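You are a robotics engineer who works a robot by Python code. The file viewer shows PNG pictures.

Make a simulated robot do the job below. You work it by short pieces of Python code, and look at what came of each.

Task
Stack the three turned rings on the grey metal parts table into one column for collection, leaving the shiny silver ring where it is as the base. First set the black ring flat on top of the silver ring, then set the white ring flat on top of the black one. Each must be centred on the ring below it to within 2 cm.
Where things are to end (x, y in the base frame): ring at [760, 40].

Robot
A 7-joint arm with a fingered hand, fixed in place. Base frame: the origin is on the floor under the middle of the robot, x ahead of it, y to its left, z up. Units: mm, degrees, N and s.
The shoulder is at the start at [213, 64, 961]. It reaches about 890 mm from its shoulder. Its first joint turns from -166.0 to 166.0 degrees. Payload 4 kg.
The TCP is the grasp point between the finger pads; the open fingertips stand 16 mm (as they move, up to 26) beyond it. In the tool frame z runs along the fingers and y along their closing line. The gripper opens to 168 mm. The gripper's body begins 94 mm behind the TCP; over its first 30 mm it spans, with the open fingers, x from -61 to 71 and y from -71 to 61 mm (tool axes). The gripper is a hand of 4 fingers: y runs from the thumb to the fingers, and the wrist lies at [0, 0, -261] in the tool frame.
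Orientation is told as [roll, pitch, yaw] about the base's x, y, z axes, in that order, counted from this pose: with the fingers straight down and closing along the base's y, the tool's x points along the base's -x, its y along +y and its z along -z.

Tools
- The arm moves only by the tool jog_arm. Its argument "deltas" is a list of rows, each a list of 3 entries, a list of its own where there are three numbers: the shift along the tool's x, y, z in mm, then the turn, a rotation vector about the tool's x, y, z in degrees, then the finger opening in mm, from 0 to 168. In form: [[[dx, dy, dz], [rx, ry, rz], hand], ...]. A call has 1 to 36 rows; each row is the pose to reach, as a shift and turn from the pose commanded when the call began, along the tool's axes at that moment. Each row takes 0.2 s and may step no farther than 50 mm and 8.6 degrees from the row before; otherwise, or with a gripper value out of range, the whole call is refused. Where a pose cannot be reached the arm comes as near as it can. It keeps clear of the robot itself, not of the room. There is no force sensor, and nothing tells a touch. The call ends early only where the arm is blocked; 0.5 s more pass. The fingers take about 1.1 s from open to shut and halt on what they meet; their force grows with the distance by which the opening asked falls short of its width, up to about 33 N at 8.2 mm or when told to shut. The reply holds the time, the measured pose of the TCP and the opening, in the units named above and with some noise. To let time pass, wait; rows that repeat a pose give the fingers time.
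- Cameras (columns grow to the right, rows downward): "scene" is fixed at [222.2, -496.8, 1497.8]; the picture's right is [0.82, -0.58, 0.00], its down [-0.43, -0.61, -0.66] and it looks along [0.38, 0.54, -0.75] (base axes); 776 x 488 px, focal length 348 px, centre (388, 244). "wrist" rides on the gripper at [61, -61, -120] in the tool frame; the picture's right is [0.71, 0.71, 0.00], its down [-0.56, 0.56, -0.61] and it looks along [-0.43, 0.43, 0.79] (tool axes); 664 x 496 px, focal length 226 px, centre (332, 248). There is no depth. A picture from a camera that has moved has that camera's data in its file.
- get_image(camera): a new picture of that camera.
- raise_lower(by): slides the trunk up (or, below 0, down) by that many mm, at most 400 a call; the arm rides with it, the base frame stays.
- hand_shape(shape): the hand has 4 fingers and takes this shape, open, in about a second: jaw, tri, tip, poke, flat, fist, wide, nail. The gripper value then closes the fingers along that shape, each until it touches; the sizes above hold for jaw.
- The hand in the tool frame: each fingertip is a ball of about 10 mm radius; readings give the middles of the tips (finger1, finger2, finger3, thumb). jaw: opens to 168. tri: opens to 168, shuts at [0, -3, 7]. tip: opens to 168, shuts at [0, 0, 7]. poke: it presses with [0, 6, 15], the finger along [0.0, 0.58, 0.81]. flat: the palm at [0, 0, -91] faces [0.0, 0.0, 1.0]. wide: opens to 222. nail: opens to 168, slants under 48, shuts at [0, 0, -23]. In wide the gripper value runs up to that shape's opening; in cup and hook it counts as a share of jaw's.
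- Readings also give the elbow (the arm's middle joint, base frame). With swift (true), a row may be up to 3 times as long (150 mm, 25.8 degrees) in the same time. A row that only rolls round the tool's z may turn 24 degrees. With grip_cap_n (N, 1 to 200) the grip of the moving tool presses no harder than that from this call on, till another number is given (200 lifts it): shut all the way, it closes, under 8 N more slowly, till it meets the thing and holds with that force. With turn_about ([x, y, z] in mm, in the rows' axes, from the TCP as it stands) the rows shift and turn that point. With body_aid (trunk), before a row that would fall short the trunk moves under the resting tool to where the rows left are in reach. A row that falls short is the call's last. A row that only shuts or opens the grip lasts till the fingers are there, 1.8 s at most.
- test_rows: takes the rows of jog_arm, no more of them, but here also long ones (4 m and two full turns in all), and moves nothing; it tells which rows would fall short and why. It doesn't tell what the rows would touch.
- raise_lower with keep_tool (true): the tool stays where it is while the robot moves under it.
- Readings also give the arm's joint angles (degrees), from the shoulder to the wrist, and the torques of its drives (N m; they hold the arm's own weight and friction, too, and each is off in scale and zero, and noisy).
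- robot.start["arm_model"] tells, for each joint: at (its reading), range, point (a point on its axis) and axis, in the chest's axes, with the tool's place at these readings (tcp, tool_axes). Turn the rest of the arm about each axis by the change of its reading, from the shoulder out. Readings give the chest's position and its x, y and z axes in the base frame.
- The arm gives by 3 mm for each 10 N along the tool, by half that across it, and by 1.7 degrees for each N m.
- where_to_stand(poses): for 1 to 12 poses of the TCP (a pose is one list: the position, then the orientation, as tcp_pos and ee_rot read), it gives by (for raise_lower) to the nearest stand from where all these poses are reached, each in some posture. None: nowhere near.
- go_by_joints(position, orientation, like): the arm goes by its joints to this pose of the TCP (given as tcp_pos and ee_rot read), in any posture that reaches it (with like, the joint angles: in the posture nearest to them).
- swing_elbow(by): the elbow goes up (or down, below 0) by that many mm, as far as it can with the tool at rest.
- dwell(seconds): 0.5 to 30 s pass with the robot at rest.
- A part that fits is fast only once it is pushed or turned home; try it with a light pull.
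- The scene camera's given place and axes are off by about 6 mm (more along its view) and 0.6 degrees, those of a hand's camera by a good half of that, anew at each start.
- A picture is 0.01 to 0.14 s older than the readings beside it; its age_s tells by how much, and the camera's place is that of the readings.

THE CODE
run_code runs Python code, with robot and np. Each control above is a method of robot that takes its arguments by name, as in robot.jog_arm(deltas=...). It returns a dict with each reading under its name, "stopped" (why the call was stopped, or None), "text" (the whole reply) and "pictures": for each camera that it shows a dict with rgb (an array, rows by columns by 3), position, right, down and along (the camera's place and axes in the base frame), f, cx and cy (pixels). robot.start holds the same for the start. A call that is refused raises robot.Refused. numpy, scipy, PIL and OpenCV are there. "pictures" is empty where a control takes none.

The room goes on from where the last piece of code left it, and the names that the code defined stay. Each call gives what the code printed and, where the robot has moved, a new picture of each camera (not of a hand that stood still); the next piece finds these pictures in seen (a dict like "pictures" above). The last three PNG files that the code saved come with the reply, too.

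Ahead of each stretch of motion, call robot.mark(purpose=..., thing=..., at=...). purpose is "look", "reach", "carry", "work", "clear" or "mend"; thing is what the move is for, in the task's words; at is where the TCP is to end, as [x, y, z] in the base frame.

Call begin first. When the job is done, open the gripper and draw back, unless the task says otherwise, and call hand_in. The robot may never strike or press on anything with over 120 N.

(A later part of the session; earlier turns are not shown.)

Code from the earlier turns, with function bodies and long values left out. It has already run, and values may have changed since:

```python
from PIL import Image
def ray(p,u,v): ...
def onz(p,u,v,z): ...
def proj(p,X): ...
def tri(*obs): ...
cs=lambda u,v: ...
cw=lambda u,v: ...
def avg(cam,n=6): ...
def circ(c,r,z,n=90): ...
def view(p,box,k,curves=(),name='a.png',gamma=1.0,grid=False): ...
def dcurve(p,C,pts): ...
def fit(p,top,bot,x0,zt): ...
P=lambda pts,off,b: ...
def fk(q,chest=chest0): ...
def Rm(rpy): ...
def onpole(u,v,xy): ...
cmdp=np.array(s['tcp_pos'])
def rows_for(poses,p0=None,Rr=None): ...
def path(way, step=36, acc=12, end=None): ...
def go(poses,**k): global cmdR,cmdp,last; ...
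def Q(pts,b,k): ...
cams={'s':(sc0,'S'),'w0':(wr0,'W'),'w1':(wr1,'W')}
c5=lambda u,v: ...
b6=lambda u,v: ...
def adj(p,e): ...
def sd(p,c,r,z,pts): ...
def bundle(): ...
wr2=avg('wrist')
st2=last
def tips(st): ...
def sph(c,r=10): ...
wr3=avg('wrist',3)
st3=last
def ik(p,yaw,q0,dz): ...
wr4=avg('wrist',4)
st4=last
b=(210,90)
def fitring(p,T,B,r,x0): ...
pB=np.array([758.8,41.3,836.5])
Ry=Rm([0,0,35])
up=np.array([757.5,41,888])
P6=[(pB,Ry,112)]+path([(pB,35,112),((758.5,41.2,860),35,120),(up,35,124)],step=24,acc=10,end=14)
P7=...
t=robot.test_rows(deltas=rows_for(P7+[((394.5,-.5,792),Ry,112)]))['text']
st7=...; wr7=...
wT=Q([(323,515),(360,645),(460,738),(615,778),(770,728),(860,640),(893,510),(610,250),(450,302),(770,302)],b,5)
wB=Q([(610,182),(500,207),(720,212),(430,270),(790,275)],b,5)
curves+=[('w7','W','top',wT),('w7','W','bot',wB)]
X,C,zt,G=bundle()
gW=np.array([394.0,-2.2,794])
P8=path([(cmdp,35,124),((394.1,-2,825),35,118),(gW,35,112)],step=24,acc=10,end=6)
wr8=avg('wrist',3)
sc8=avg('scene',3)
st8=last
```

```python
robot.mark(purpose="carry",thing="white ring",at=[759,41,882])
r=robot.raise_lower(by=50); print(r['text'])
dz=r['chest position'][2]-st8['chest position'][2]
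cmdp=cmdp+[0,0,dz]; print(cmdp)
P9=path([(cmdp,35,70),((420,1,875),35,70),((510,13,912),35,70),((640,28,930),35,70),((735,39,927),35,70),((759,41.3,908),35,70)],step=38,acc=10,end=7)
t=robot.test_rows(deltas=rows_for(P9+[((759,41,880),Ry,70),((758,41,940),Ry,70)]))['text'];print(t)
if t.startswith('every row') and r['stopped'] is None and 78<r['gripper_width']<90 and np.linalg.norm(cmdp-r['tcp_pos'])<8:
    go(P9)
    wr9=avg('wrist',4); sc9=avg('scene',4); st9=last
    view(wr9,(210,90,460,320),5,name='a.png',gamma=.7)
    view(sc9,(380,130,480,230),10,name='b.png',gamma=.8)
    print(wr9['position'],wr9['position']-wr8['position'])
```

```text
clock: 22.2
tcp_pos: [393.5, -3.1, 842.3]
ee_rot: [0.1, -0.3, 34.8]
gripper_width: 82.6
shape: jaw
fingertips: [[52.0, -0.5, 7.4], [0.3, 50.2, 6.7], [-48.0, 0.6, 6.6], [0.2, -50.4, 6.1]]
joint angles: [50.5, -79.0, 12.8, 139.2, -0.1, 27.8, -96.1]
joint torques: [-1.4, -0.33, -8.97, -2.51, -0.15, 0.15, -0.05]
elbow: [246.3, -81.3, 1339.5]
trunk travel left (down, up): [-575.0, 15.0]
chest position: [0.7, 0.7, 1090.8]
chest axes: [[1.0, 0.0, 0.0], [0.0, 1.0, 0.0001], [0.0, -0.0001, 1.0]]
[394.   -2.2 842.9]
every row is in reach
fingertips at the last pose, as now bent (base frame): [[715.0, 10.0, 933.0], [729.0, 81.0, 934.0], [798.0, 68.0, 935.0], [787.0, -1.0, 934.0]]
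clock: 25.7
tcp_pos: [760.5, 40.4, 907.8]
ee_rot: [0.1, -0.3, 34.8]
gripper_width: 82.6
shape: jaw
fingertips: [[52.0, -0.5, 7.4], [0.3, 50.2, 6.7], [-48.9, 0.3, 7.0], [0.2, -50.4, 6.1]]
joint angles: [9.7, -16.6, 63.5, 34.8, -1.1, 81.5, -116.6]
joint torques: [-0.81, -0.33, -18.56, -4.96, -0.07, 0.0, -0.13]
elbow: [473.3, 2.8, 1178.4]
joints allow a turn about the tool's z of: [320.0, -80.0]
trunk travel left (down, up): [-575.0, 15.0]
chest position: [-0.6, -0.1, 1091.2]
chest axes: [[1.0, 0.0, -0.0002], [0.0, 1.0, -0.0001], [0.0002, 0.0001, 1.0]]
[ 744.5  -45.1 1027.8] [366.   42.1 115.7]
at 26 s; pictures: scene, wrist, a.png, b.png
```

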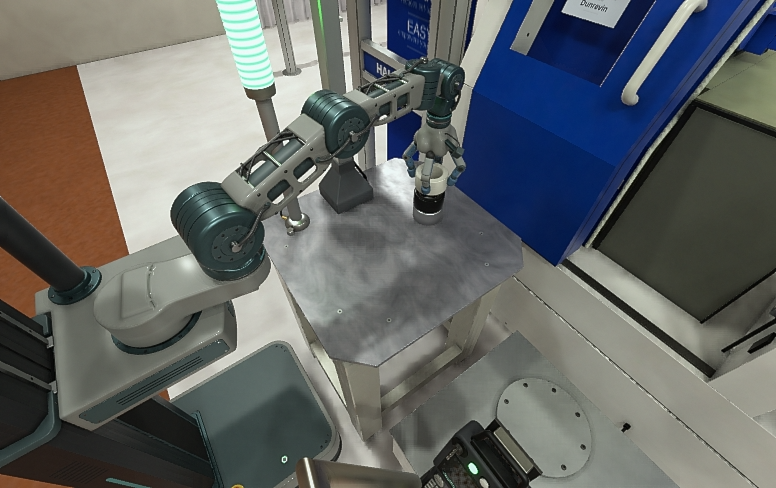

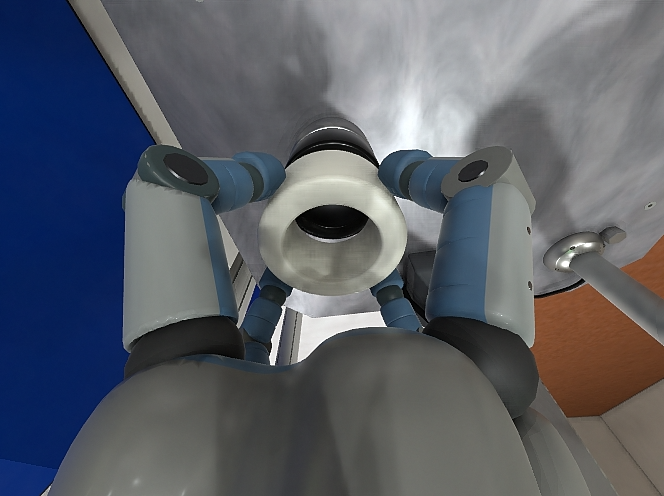

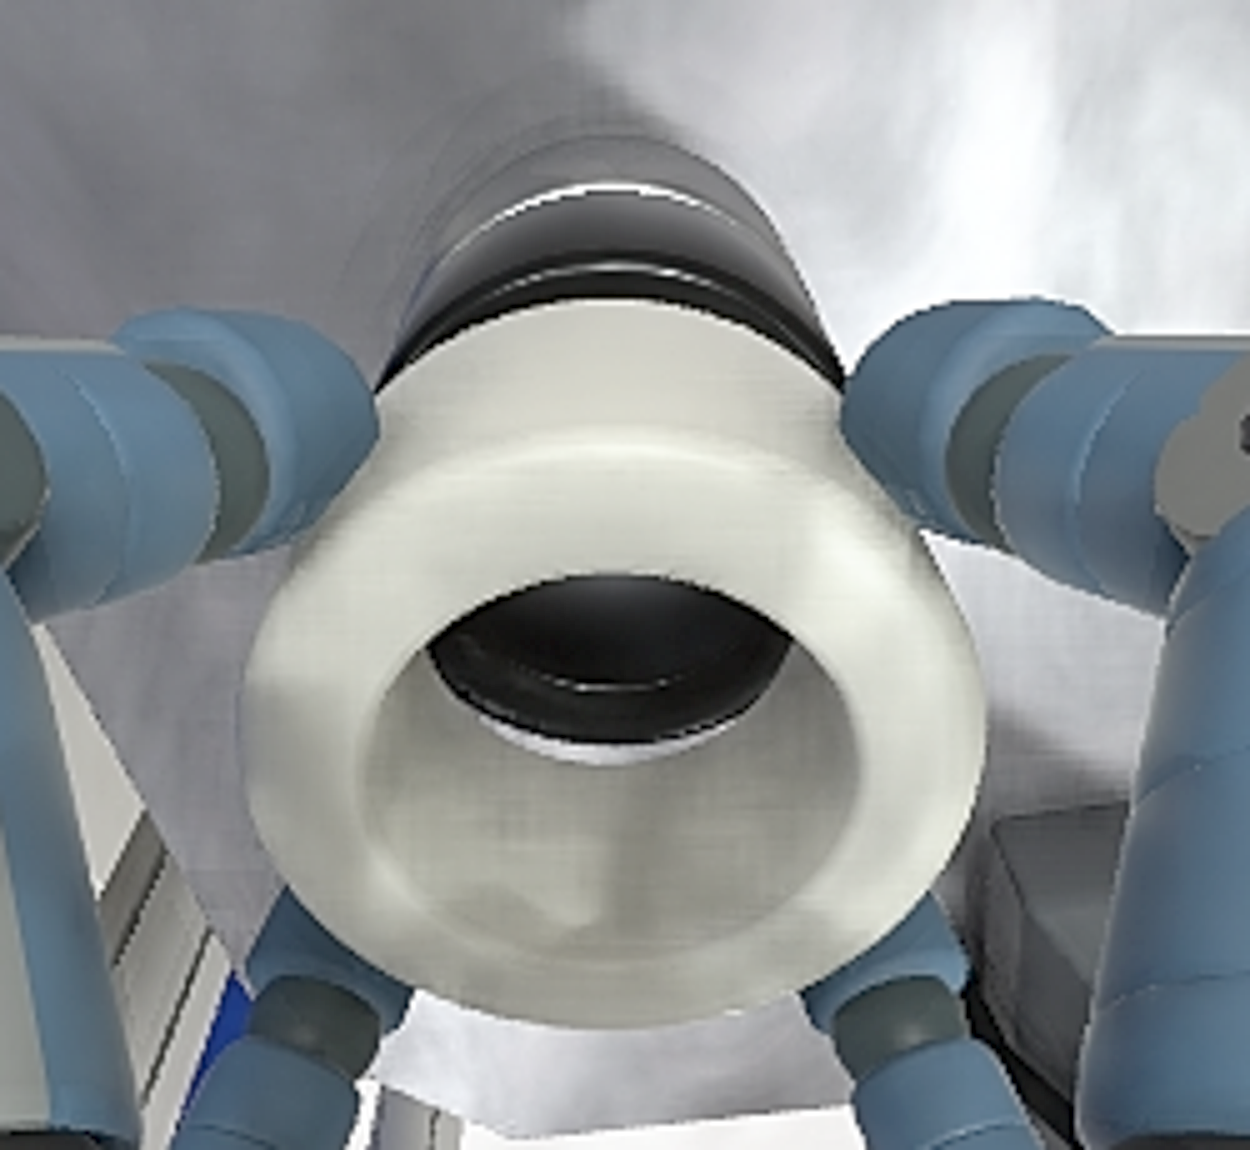

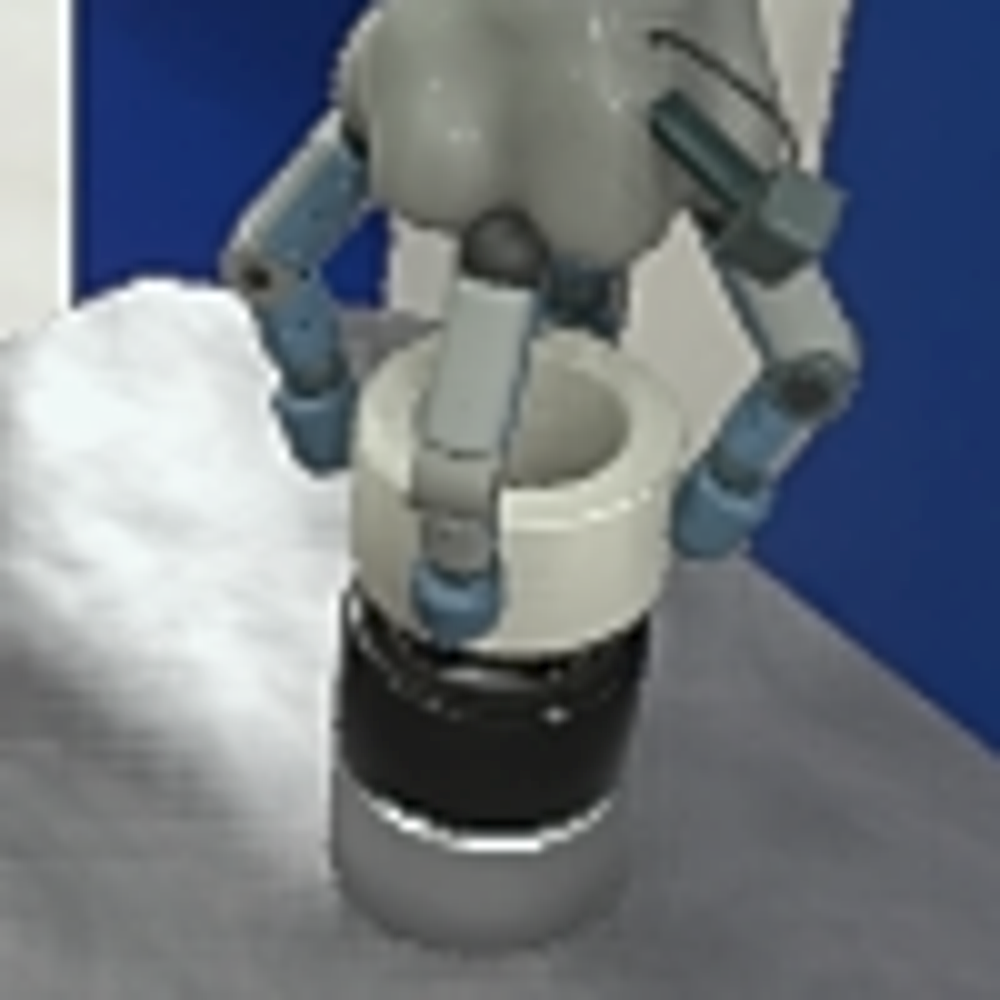

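```python
pW=np.array([759.2,42,880.6])
robot.mark(purpose="carry",thing="white ring",at=pW.tolist())
go(path([(cmdp,35,70),((759.2,41.9,894),35,70),(pW,35,70)],step=10,acc=6,end=2))
wr10=avg('wrist',4); sc10=avg('scene',4); st10=last
view(wr10,(210,90,460,320),5,name='a.png',gamma=.7)
view(sc10,(380,130,480,230),10,name='b.png',gamma=.8)
print(wr10['position']-wr9['position'])
```

```text
clock: 27.5
tcp_pos: [760.0, 40.7, 885.7]
ee_rot: [0.2, -0.4, 34.9]
gripper_width: 82.6
shape: jaw
fingertips: [[52.0, -0.5, 7.4], [0.3, 50.2, 6.7], [-49.0, -0.2, 5.5], [0.2, -50.4, 6.1]]
joint angles: [10.3, -17.4, 65.0, 36.5, -1.6, 78.3, -116.1]
joint torques: [-1.88, -0.07, -13.92, -2.96, -0.29, 0.13, -0.1]
elbow: [473.8, 0.6, 1170.2]
joints allow a turn about the tool's z of: [330.0, -80.0]
trunk travel left (down, up): [-575.0, 15.0]
chest position: [-0.2, 0.1, 1090.1]
chest axes: [[1.0, 0.0, 0.0005], [0.0, 1.0, 0.0], [-0.0005, 0.0, 1.0]]
[ -0.1   1.9 -22.8]
at 27 s; pictures: scene, wrist, a.png, b.png
```

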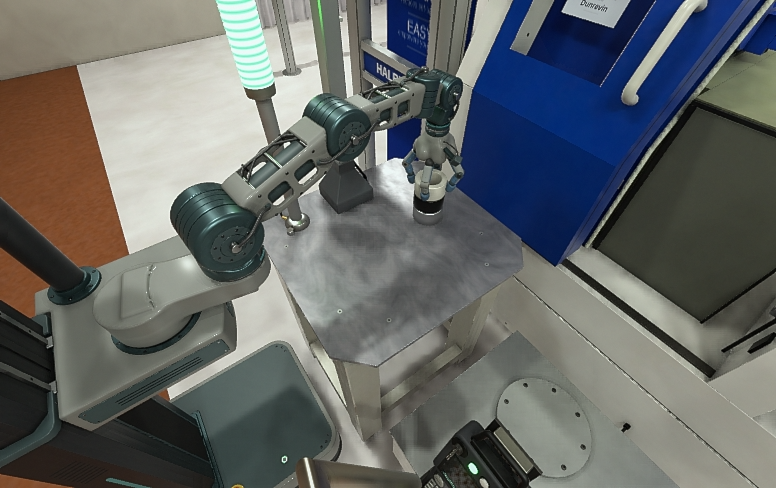

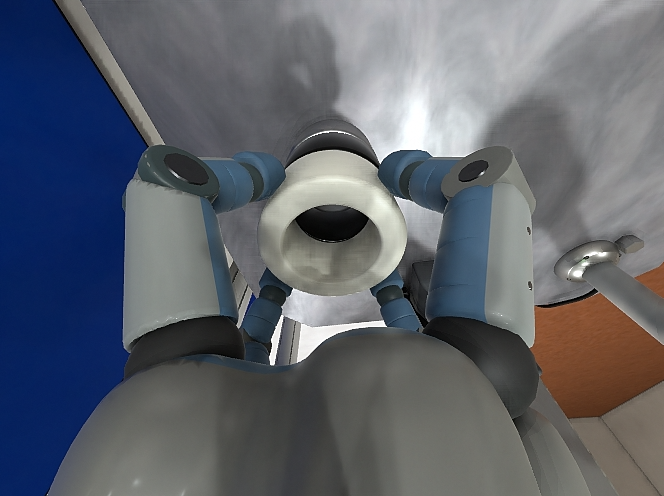

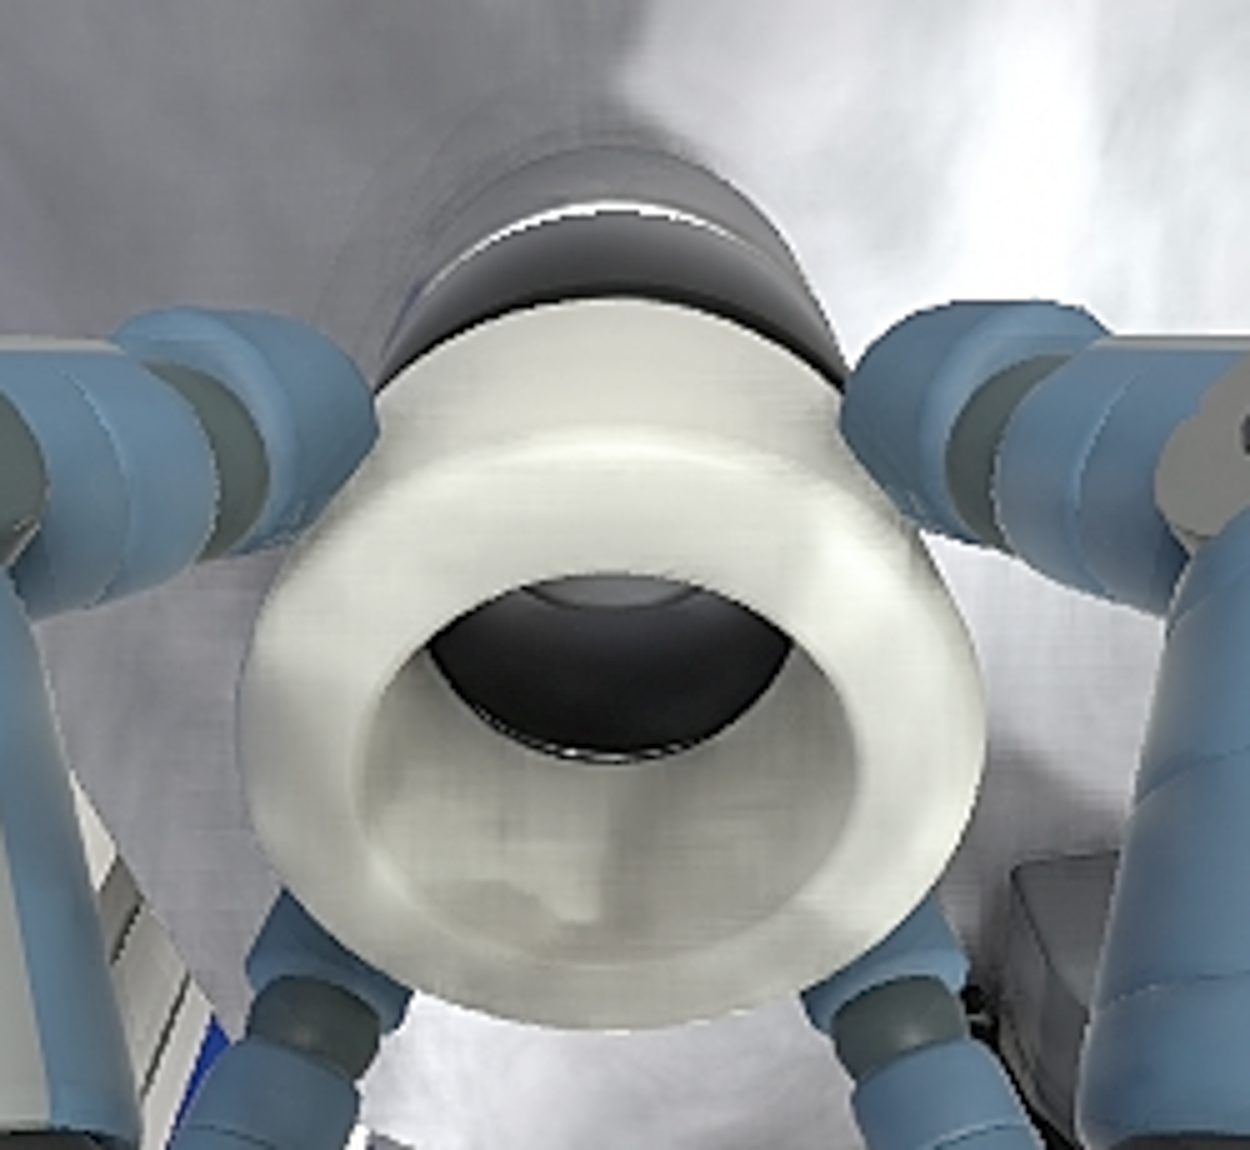

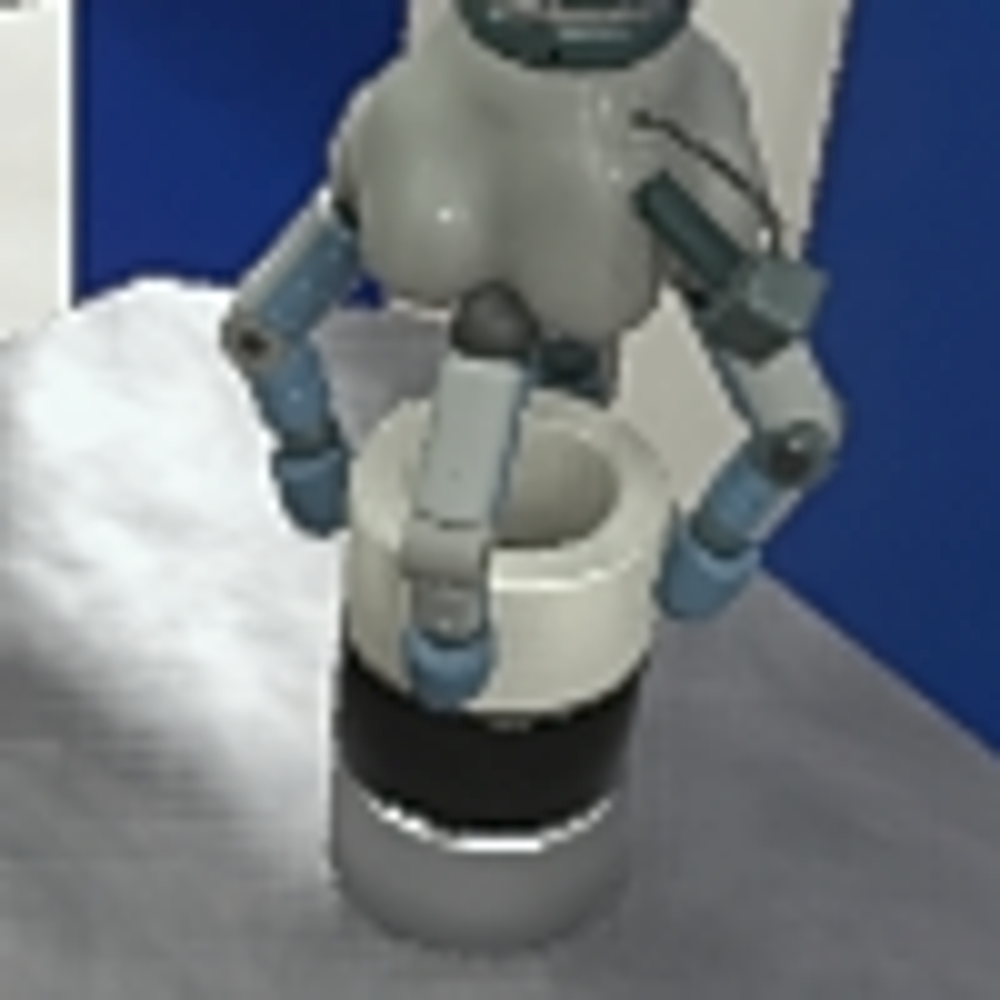

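```python
end=np.array([630,10,1000])
robot.mark(purpose="clear",thing="white ring",at=end.tolist())
rel=pW+[0,0,2.5]
P11=[(rel,Ry,112)]+path([(rel,35,112),((758.5,41.8,915),35,124),((752,40,945),35,136),((705,28,978),35,160),(end,35,168)],step=32,acc=10,end=9)
print([(p.round().tolist(),g) for p,_,g in P11])
t=robot.test_rows(deltas=rows_for(P11))['text'];print(t)
if t.startswith('every row'):
    go(P11)
    wr11=avg('wrist',4); sc11=avg('scene',6); st11=last
    q=adj(sc11,X[:6]); S=G['S']
    cv=[circ(S,43.3,zt+46.3*i,60) for i in range(4)]
    Image.fromarray(np.hstack([view(q,(395,155,465,235),11,name=None,gamma=.8),view(q,(395,155,465,235),11,cv,name=None,gamma=.8)])).save('a.png')
    view(adj(wr11,X[6:12]),(0,0,400,300),3,cv,name='b.png',gamma=.8)
```

```text
[([759.0, 42.0, 883.0], 112), ([759.0, 42.0, 890.0], 114.4), ([759.0, 42.0, 905.0], 120.0), ([757.0, 41.0, 928.0], 128.9), ([745.0, 38.0, 954.0], 142.0), ([721.0, 32.0, 970.0], 154.9), ([695.0, 26.0, 982.0], 161.8), ([669.0, 19.0, 992.0], 165.7), ([649.0, 14.0, 997.0], 167.4), ([636.0, 11.0, 999.0], 167.9), ([630.0, 10.0, 1000.0], 168.0)]
every row is in reach
fingertips at the last pose, as now bent (base frame): [[587.0, -21.0, 993.0], [601.0, 50.0, 993.0], [670.0, 37.0, 994.0], [658.0, -32.0, 994.0]]
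clock: 30.1
tcp_pos: [629.1, 10.6, 1000.0]
ee_rot: [0.0, -0.4, 34.8]
gripper_width: 166.4
shape: jaw
fingertips: [[92.9, 0.4, 7.0], [0.5, 92.9, 5.8], [-93.2, -0.5, 6.6], [-0.2, -93.4, 6.3]]
joint angles: [31.9, -44.5, 27.4, 78.6, -0.4, 73.7, -111.7]
joint torques: [-1.49, 0.03, -12.83, -4.95, -0.29, 0.14, -0.03]
elbow: [349.4, -56.3, 1306.7]
joints allow a turn about the tool's z of: [300.0, -60.0]
trunk travel left (down, up): [-575.0, 15.0]
chest position: [0.6, 0.1, 1088.9]
chest axes: [[1.0, 0.0, 0.0], [0.0, 1.0, 0.0], [0.0, 0.0, 1.0]]
at 30 s; pictures: scene, wrist, a.png, b.png
```

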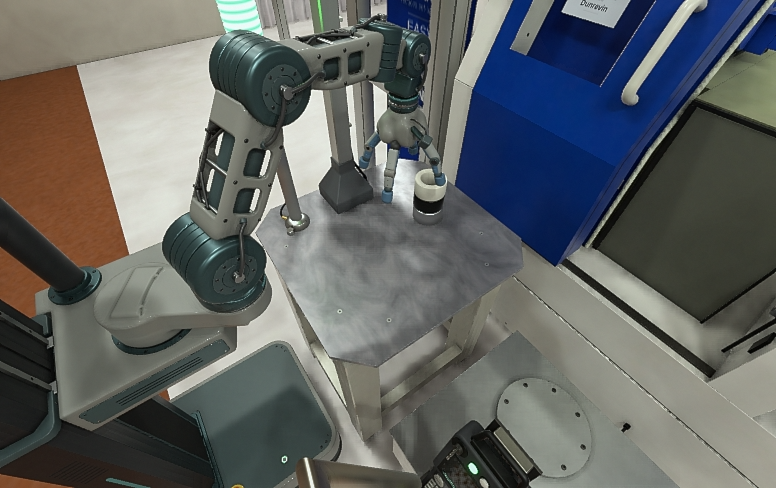

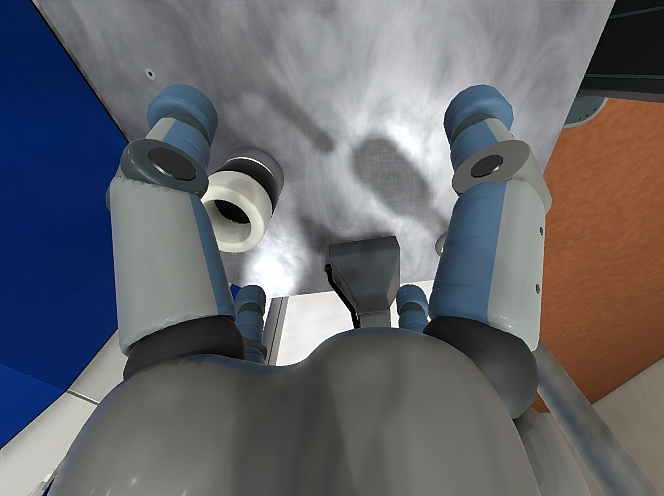

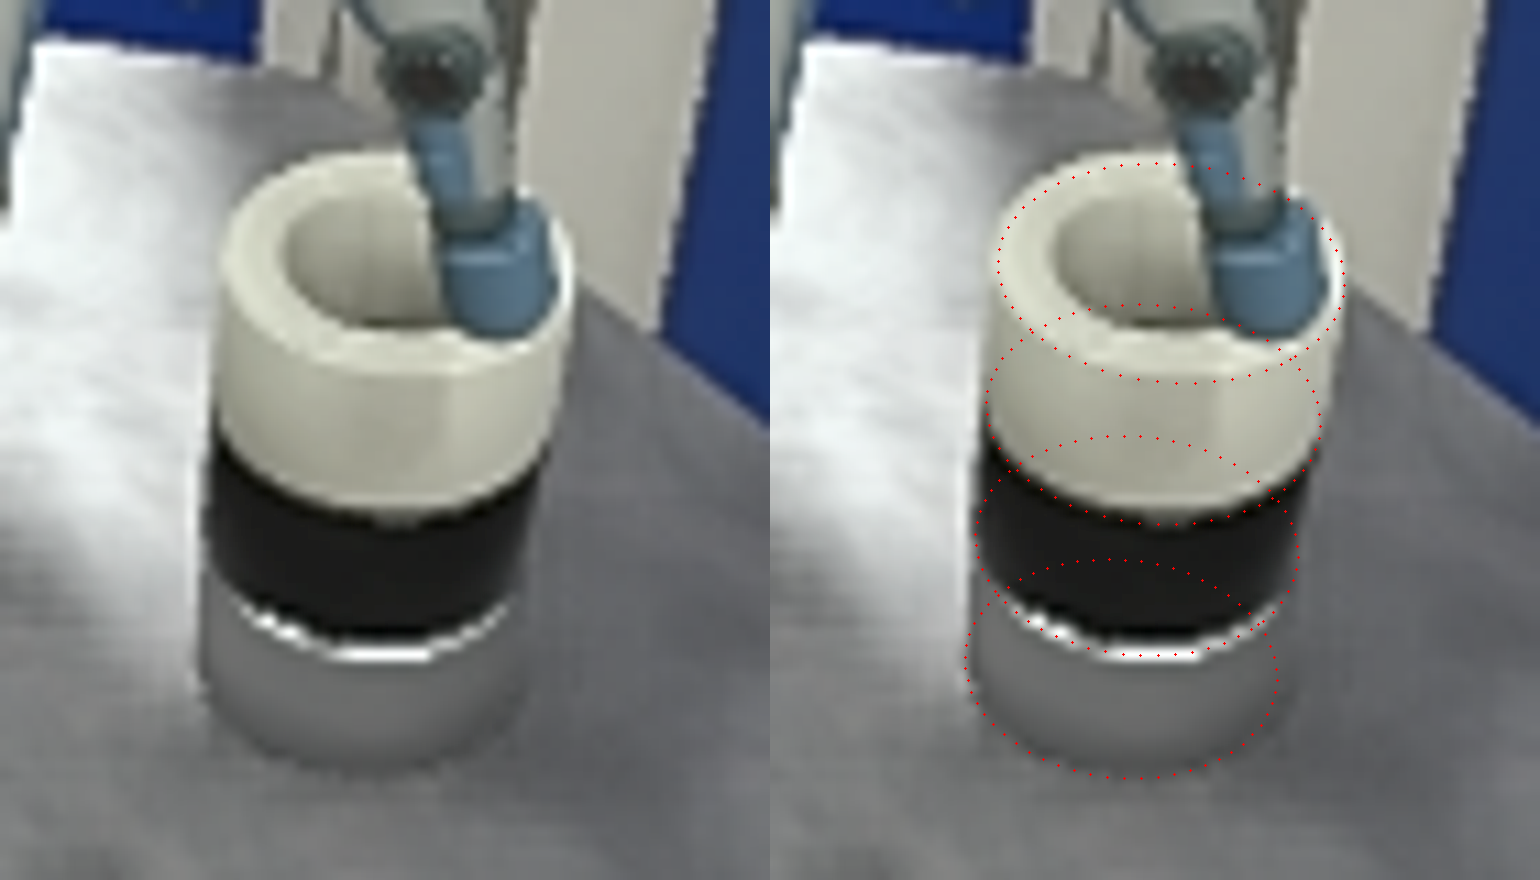

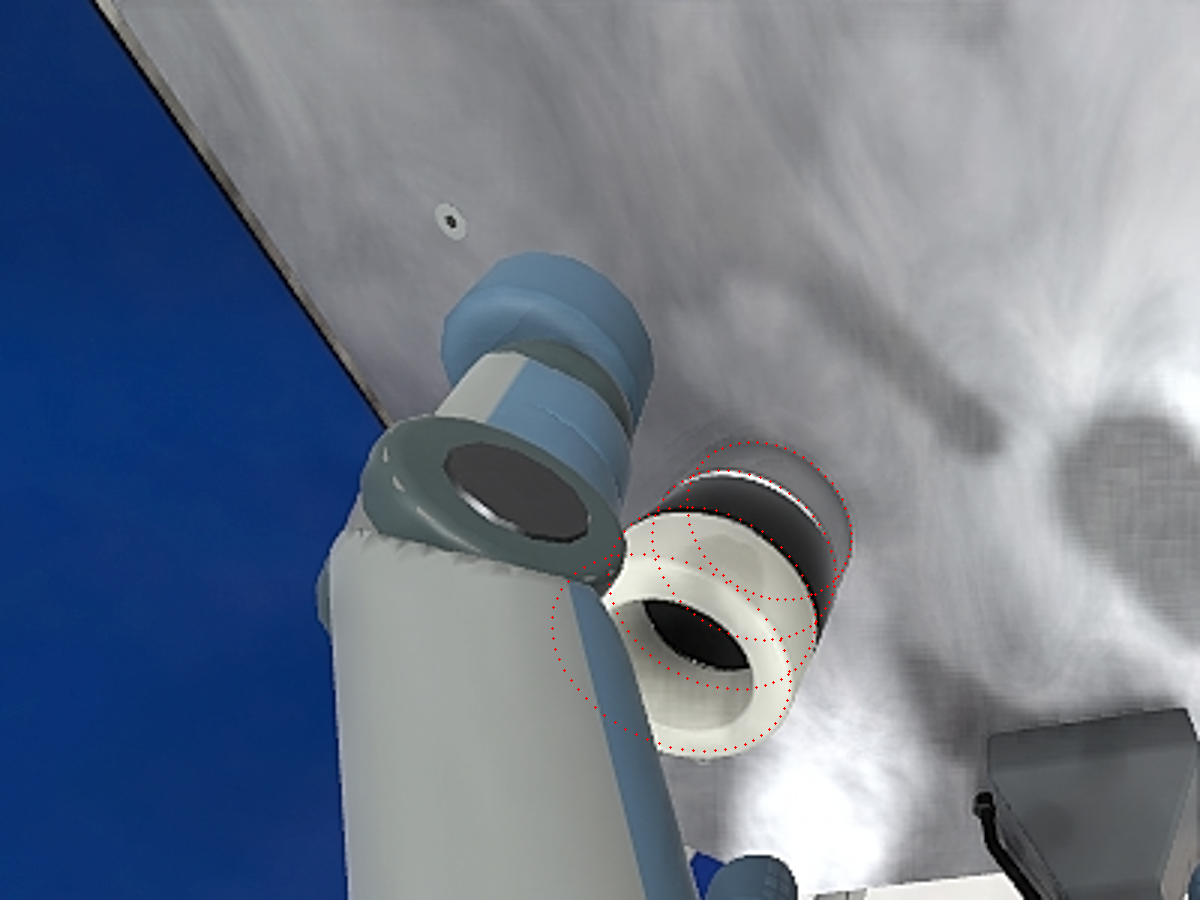

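Request:
hand_in()

```text
Handed in.
```

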